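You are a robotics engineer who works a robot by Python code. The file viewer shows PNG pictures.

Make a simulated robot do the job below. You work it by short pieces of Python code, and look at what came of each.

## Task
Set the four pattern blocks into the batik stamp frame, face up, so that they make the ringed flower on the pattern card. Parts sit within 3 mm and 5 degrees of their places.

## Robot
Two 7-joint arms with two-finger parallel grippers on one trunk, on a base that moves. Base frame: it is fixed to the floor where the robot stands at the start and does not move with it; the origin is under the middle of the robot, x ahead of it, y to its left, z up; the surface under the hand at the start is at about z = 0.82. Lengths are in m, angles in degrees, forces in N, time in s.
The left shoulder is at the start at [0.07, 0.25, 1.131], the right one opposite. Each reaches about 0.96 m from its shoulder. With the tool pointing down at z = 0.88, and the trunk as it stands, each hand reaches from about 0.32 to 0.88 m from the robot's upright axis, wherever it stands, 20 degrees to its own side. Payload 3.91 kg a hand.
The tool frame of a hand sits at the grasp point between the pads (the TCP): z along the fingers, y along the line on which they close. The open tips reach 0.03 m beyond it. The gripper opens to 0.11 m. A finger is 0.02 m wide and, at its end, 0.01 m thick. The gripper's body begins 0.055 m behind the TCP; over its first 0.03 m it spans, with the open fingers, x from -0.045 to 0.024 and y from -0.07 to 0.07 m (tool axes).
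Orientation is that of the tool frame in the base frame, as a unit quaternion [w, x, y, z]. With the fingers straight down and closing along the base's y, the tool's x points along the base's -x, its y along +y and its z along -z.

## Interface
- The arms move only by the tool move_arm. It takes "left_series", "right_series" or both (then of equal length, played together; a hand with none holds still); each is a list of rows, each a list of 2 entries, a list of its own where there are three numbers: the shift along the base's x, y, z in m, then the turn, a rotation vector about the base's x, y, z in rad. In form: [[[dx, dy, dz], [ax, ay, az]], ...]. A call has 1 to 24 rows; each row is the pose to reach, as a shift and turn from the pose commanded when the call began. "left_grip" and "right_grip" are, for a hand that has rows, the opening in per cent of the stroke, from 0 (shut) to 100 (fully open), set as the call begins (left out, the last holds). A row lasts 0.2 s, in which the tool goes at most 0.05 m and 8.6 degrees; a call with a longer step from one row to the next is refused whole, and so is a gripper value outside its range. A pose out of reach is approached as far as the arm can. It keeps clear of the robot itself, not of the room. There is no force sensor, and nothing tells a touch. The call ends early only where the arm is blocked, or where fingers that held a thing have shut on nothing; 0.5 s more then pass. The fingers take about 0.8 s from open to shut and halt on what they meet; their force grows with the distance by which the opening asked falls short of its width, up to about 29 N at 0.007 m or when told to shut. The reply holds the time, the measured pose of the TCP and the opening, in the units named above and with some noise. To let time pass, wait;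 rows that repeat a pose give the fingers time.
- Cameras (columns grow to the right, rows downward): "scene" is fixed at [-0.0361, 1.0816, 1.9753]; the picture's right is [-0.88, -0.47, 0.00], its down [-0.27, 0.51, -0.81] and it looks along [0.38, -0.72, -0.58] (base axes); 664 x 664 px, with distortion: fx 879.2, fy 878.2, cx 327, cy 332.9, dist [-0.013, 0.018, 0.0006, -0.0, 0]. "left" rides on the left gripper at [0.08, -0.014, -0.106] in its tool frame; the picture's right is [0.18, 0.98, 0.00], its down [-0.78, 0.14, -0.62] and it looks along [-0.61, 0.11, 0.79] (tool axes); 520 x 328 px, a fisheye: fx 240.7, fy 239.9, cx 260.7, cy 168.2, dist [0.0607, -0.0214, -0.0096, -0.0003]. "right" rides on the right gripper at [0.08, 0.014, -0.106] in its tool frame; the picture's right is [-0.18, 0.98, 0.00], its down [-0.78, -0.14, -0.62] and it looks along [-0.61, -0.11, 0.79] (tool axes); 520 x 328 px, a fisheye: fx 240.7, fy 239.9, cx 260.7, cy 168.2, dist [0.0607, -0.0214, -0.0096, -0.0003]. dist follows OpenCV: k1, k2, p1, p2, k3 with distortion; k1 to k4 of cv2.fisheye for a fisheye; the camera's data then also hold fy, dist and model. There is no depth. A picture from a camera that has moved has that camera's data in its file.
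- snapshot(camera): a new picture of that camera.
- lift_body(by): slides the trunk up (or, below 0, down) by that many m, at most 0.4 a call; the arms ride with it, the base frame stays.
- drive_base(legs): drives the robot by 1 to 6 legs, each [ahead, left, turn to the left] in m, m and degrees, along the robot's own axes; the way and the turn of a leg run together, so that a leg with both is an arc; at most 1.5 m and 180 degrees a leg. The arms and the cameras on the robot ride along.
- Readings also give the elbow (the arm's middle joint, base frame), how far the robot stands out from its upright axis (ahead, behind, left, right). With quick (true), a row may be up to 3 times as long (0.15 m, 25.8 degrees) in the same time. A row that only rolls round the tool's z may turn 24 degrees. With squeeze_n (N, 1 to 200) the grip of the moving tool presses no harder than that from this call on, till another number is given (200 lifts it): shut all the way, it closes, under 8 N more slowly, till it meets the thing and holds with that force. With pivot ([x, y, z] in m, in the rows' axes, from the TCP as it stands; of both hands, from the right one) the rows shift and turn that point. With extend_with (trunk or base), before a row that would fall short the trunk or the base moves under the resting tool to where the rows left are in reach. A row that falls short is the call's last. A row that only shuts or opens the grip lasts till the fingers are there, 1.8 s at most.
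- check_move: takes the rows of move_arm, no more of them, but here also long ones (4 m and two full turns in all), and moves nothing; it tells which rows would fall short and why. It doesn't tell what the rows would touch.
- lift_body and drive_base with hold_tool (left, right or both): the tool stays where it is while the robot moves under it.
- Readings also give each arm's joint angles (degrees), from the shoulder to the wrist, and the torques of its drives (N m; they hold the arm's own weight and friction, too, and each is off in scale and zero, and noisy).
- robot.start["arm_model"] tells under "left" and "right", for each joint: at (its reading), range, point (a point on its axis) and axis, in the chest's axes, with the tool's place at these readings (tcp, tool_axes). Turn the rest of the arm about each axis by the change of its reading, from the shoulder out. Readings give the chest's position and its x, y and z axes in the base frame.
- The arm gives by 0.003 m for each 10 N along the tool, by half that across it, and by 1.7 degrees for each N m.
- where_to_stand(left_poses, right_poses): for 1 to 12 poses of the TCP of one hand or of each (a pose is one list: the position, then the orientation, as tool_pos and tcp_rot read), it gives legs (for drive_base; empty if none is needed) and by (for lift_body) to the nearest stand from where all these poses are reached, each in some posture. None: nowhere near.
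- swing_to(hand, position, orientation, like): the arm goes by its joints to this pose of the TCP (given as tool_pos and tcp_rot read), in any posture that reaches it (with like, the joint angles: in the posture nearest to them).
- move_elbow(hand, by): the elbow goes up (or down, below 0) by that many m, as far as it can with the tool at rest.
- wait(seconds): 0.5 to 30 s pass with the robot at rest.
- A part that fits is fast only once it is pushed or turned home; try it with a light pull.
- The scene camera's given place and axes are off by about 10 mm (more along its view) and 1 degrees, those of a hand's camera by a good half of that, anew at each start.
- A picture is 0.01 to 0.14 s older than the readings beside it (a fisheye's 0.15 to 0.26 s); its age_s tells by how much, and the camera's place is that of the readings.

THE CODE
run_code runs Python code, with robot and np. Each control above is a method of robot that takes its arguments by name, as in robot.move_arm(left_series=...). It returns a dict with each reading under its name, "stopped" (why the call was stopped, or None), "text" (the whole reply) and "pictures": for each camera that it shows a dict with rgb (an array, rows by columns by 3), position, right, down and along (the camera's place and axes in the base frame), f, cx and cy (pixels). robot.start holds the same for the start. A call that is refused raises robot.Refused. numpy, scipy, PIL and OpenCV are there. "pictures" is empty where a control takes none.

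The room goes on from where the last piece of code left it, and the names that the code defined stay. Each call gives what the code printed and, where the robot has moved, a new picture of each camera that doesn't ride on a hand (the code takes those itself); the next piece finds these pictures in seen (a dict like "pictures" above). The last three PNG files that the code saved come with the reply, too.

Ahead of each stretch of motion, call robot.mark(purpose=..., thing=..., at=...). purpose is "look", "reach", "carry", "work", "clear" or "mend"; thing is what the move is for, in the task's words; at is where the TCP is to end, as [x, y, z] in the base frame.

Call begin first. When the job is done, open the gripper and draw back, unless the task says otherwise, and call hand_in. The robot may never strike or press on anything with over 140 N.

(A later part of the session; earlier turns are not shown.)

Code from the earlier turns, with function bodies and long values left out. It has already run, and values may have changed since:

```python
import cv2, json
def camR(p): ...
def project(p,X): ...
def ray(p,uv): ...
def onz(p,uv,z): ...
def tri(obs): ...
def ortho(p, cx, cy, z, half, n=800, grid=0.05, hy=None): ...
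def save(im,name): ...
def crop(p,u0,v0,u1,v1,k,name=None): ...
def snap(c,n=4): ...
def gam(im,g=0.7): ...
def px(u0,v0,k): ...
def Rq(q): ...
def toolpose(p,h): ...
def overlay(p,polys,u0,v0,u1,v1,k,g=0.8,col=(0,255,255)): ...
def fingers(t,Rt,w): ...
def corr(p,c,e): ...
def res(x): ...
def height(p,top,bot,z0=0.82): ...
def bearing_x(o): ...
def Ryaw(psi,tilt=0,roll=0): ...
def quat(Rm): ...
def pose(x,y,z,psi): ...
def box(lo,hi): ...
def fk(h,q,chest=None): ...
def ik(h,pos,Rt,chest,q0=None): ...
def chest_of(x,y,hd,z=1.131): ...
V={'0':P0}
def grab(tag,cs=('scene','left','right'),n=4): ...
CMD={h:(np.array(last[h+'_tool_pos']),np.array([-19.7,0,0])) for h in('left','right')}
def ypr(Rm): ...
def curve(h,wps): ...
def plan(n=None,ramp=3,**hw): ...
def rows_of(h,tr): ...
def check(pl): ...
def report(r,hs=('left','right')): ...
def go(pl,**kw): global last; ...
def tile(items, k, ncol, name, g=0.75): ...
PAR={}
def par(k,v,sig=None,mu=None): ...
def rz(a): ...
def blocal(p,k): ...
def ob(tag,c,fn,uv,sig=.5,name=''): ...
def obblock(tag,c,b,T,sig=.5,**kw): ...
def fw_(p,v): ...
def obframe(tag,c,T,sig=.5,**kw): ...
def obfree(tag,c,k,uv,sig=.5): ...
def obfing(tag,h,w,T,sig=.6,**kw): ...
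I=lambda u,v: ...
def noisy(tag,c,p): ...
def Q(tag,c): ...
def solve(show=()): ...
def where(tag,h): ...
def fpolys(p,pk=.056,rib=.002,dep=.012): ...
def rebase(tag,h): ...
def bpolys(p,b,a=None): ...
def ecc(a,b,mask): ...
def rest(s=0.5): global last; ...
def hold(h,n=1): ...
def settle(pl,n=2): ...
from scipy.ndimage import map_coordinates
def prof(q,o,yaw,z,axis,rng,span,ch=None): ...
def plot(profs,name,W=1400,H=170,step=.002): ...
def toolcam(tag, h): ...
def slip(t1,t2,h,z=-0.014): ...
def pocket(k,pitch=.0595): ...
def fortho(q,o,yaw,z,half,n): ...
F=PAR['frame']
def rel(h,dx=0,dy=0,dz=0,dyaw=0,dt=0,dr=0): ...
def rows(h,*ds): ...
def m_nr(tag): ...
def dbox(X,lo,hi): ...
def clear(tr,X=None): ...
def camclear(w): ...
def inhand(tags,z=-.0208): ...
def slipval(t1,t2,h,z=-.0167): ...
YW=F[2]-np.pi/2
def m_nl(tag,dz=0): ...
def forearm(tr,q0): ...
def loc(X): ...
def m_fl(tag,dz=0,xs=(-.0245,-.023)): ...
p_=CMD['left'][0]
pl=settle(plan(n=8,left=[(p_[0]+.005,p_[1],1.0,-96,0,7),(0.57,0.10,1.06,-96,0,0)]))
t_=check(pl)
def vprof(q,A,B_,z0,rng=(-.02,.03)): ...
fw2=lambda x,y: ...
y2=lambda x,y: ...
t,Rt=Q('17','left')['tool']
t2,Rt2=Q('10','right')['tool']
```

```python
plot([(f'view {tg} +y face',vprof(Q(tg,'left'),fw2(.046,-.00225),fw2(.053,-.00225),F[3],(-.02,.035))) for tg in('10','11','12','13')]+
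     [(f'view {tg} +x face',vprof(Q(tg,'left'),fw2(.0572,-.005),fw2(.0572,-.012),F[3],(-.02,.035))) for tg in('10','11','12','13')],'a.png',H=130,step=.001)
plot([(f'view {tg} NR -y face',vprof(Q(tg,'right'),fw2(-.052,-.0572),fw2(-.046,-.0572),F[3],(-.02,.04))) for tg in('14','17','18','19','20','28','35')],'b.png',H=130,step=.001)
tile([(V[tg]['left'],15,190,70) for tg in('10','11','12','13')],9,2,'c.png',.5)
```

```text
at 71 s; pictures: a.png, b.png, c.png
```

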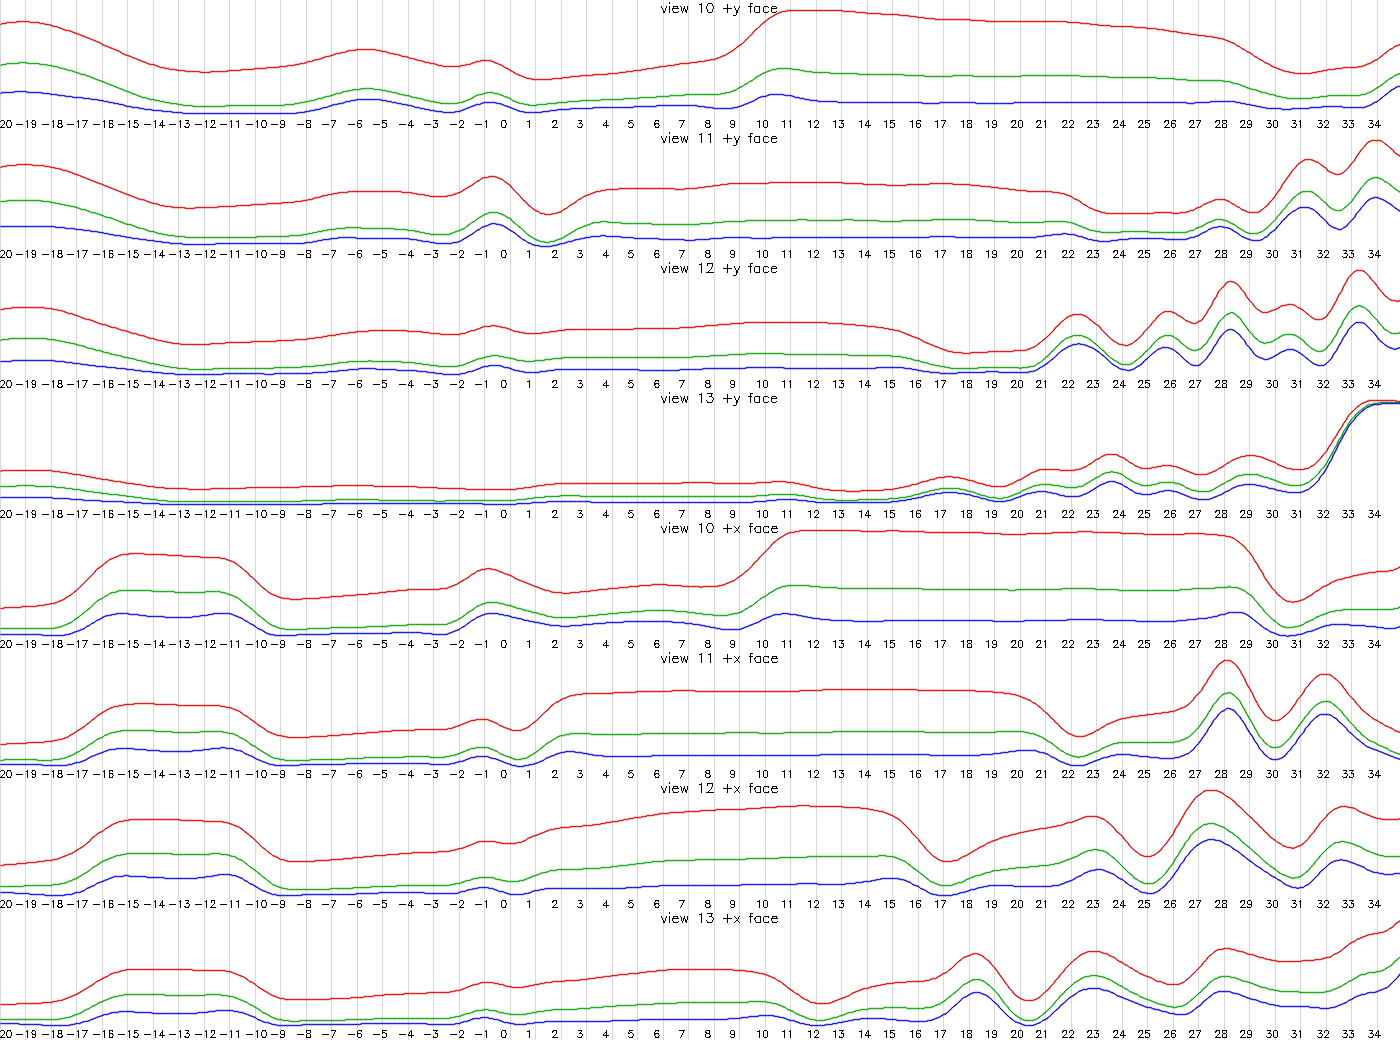

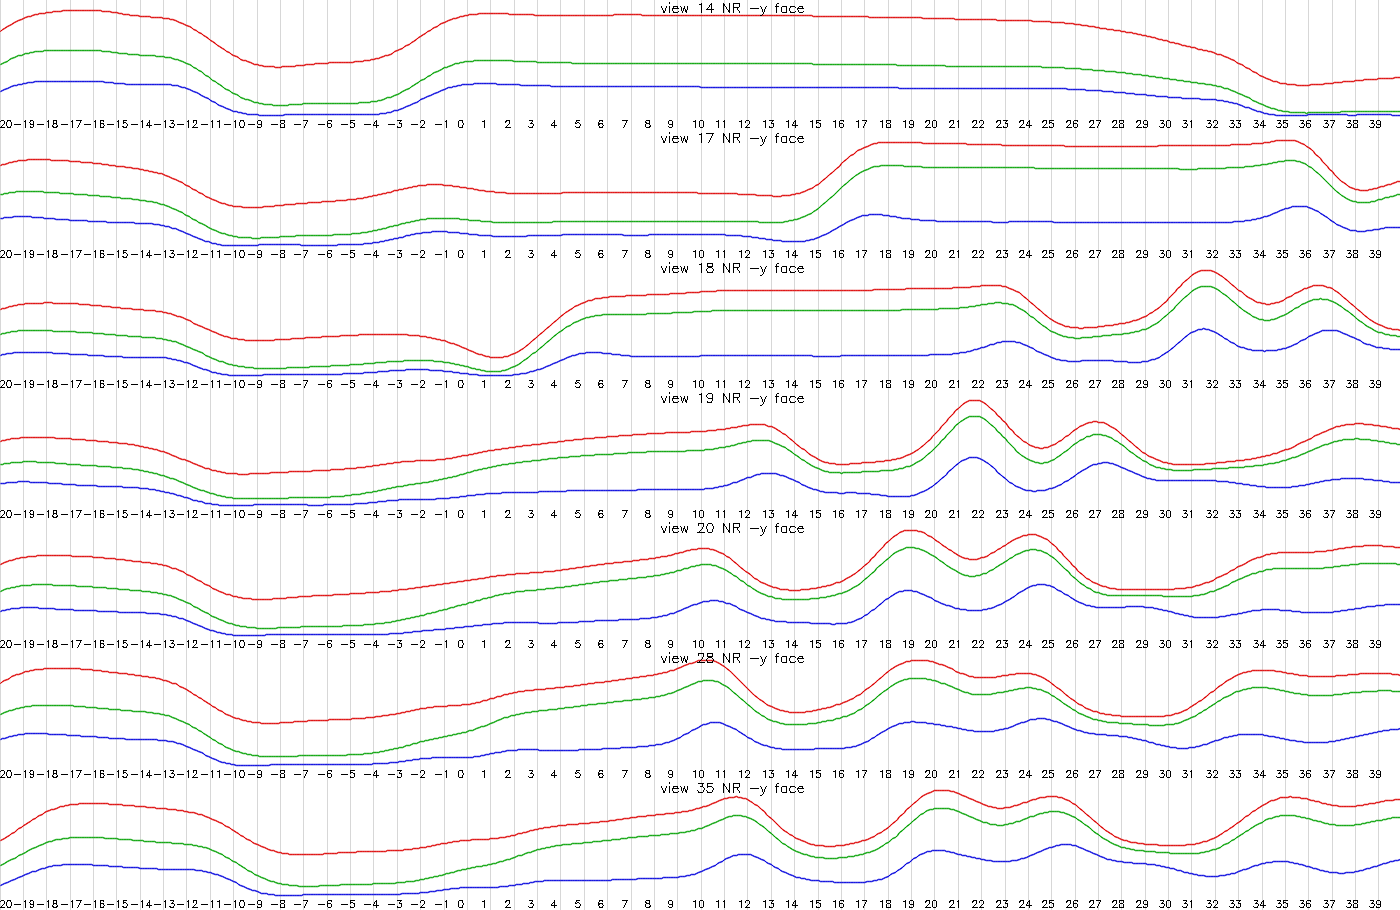

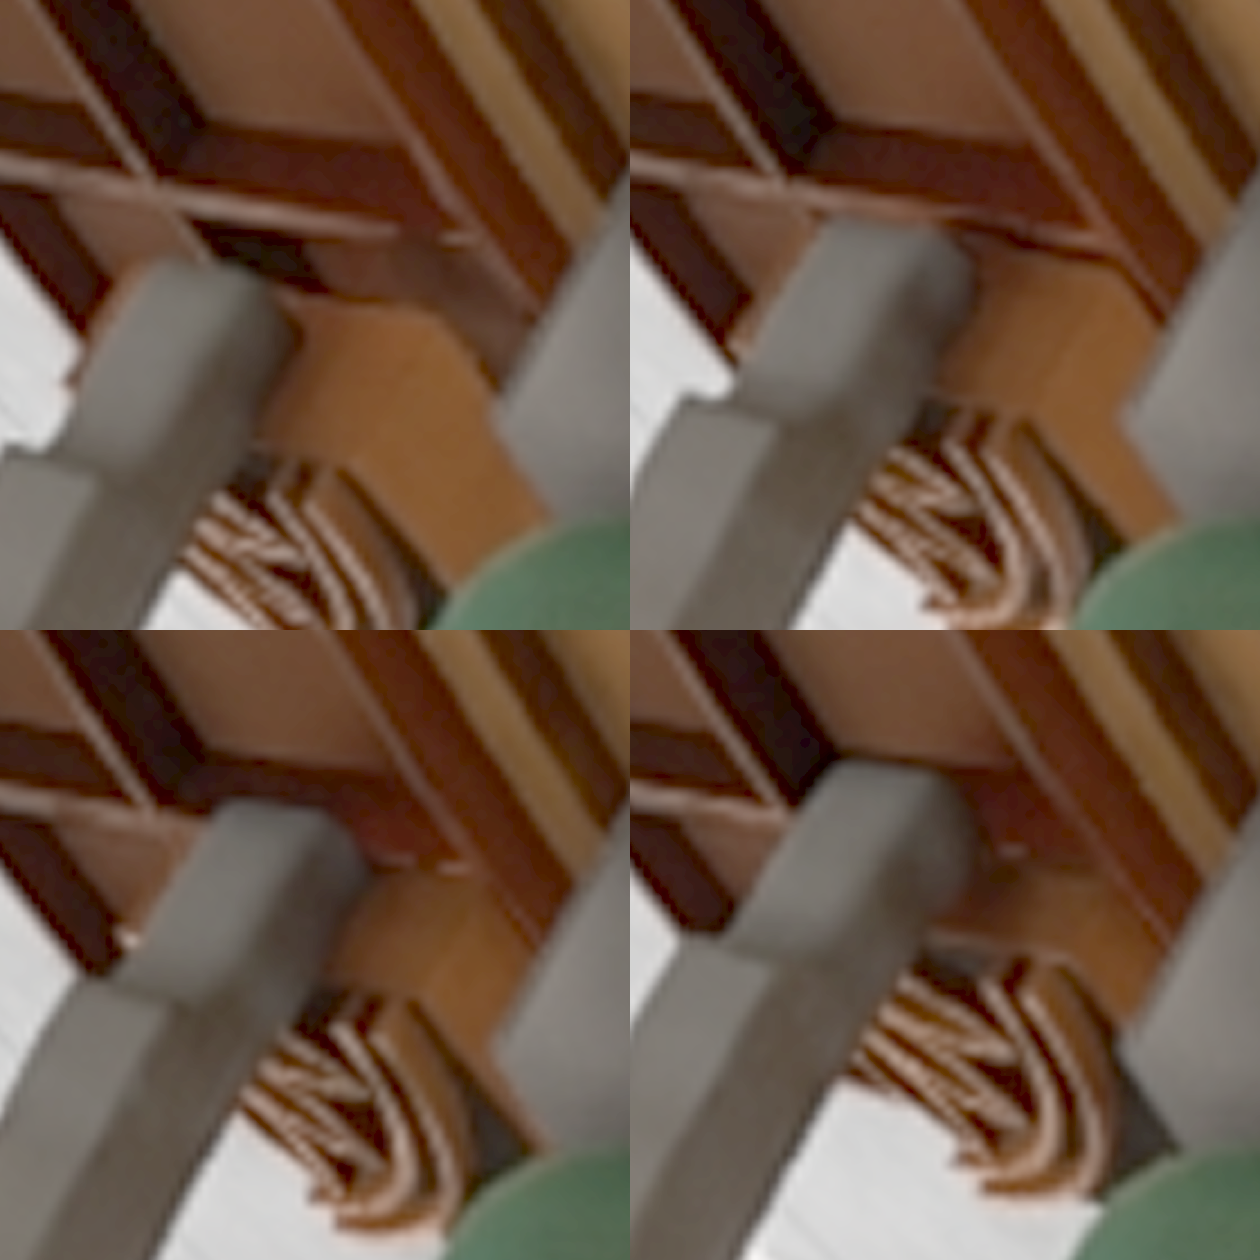

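```python
A=[ortho(Q(tg,'left'),0.85,-0.10,0.8204,0.06,720,0) for tg in('21','28')]
save(np.hstack([gam(ortho(Q(tg,'left'),0.85,-0.10,0.8204,0.06,720,0.01),.7) for tg in('21','28')]),'b.png')
def bp(im):
    g_=np.log(im.astype(np.float32).mean(2)+5); return cv2.GaussianBlur(g_,(0,0),sigmaX=8,sigmaY=3)-cv2.GaussianBlur(g_,(0,0),14)
Bp=[bp(a) for a in A]
for (r0,r1,c0_,c1_) in [(400,560,120,400),(500,680,120,400),(400,560,350,600),(500,680,350,600),(380,690,120,600)]:
    T_=Bp[1][r0:r1,c0_:c1_]; res_=cv2.matchTemplate(Bp[0][r0-28:r1+28,c0_-28:c1_+28],T_,cv2.TM_CCOEFF_NORMED)
    _,mx,_,l=cv2.minMaxLoc(res_); print('table: view 21 minus view 28, dx',-(l[1]-28)/6,'dy',-(l[0]-28)/6,round(mx,2))
save(np.clip(128+np.hstack(Bp)*2500,0,255).astype(np.uint8),'c.png')
plot([(f'view {tg} axis {ax}',prof(Q(tg,'left'),(0.8935,-0.1045),np.radians(51.9),z,ax,(-.04,.04),(-.02,.02))) for tg,ax,z in[('21',0,.8204),('21',0,.8389),('28',0,.8389),('1',0,.8204),('1',1,.8204),('28',1,.8204)]],'a.png',H=130)
```

```text
table: view 21 minus view 28, dx 0.16666666666666666 dy 1.8333333333333333 0.31
table: view 21 minus view 28, dx 1.6666666666666667 dy 4.666666666666667 0.17
table: view 21 minus view 28, dx -2.1666666666666665 dy -4.666666666666667 0.92
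table: view 21 minus view 28, dx -0.8333333333333334 dy 3.8333333333333335 0.21
table: view 21 minus view 28, dx -0.16666666666666666 dy 2.0 0.13
at 71 s; pictures: b.png, c.png, a.png
```

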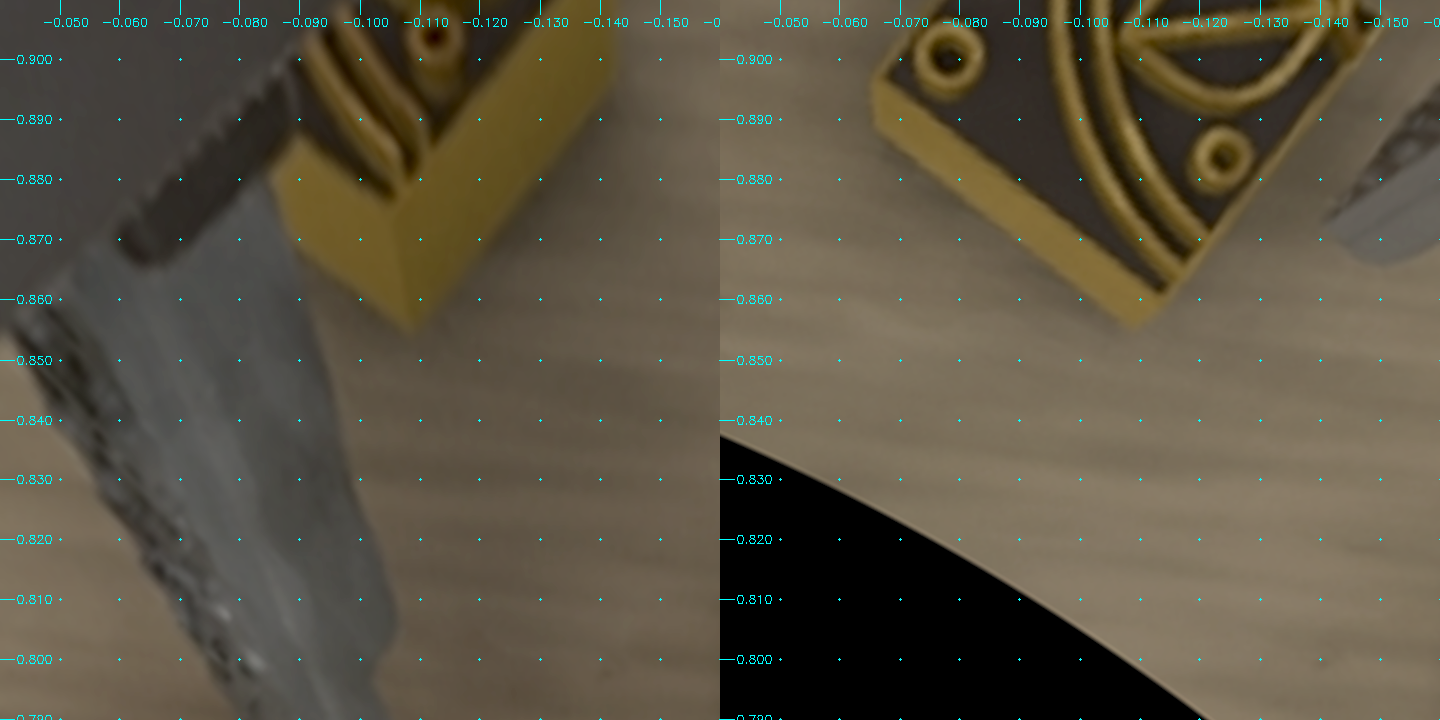

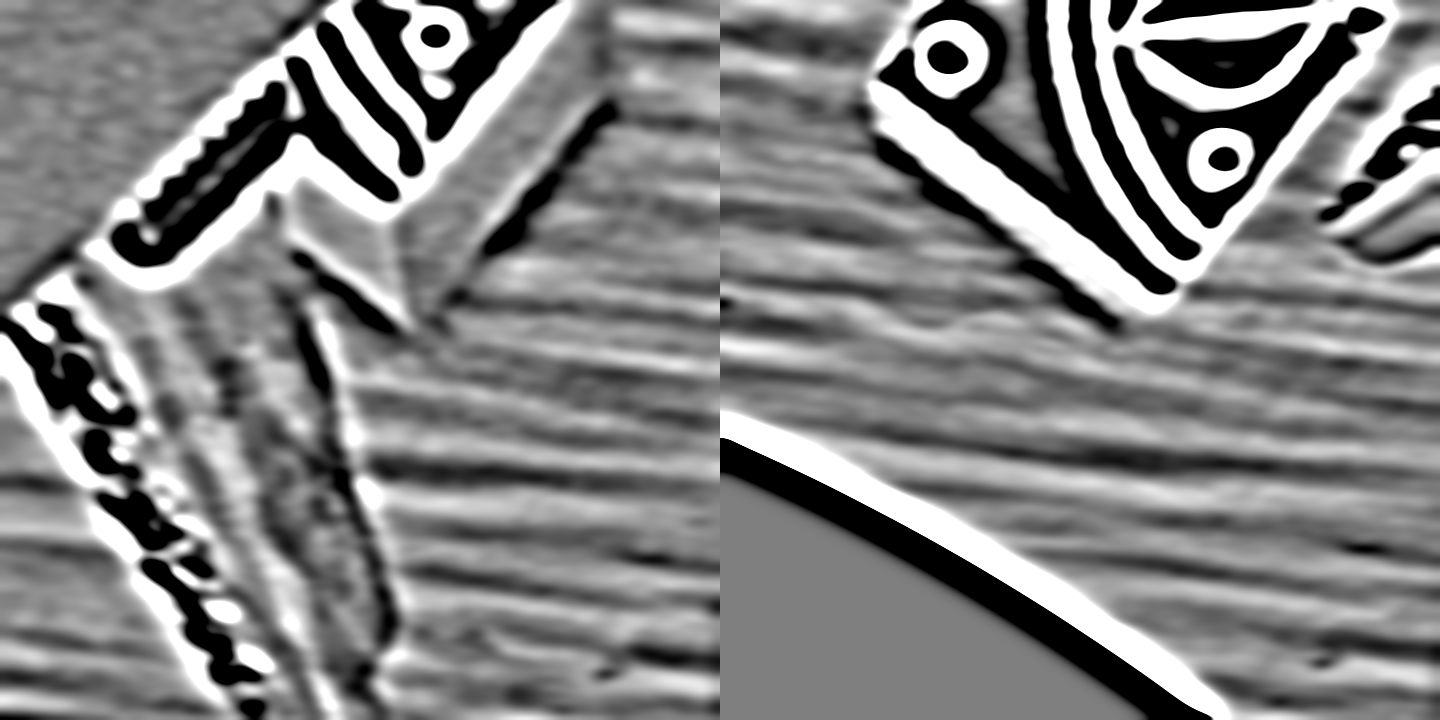

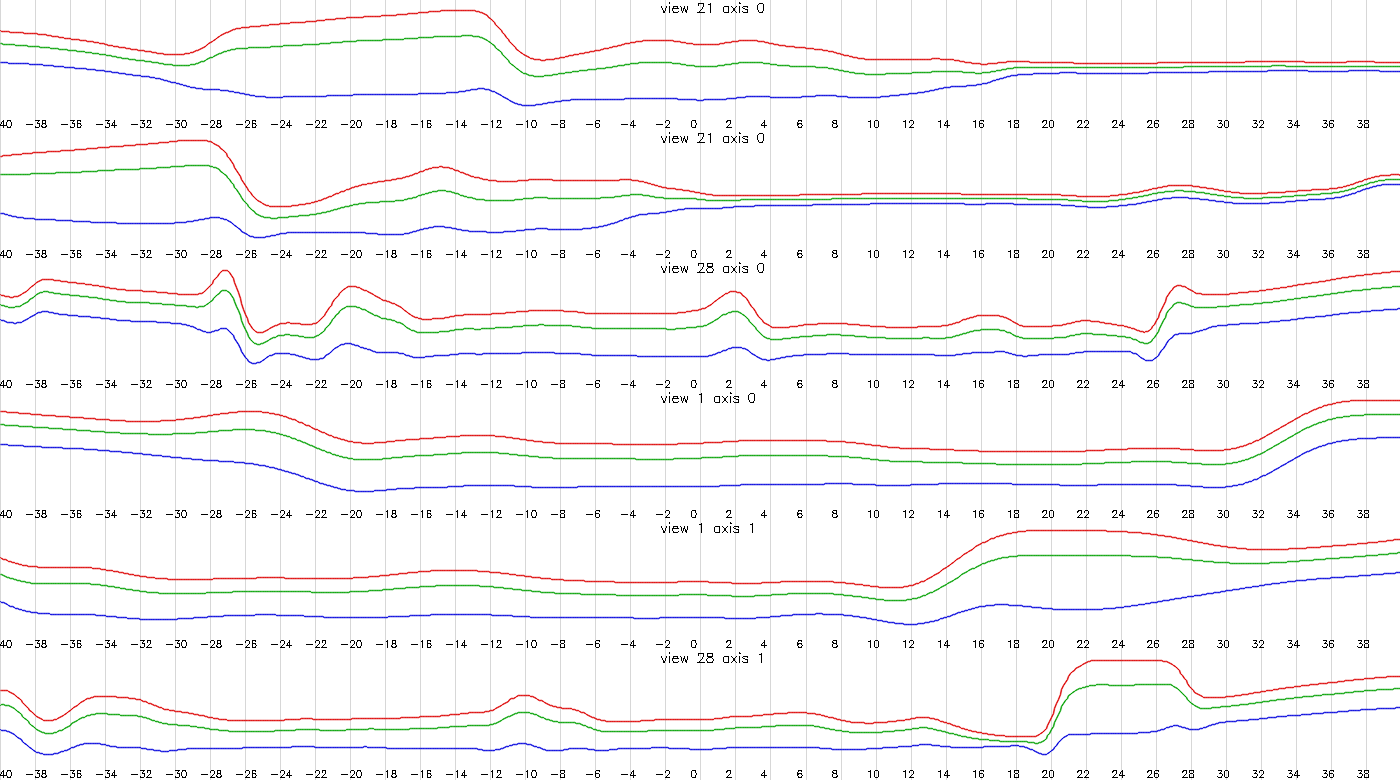

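Request:
hand_in()

```text
Handed in.
```

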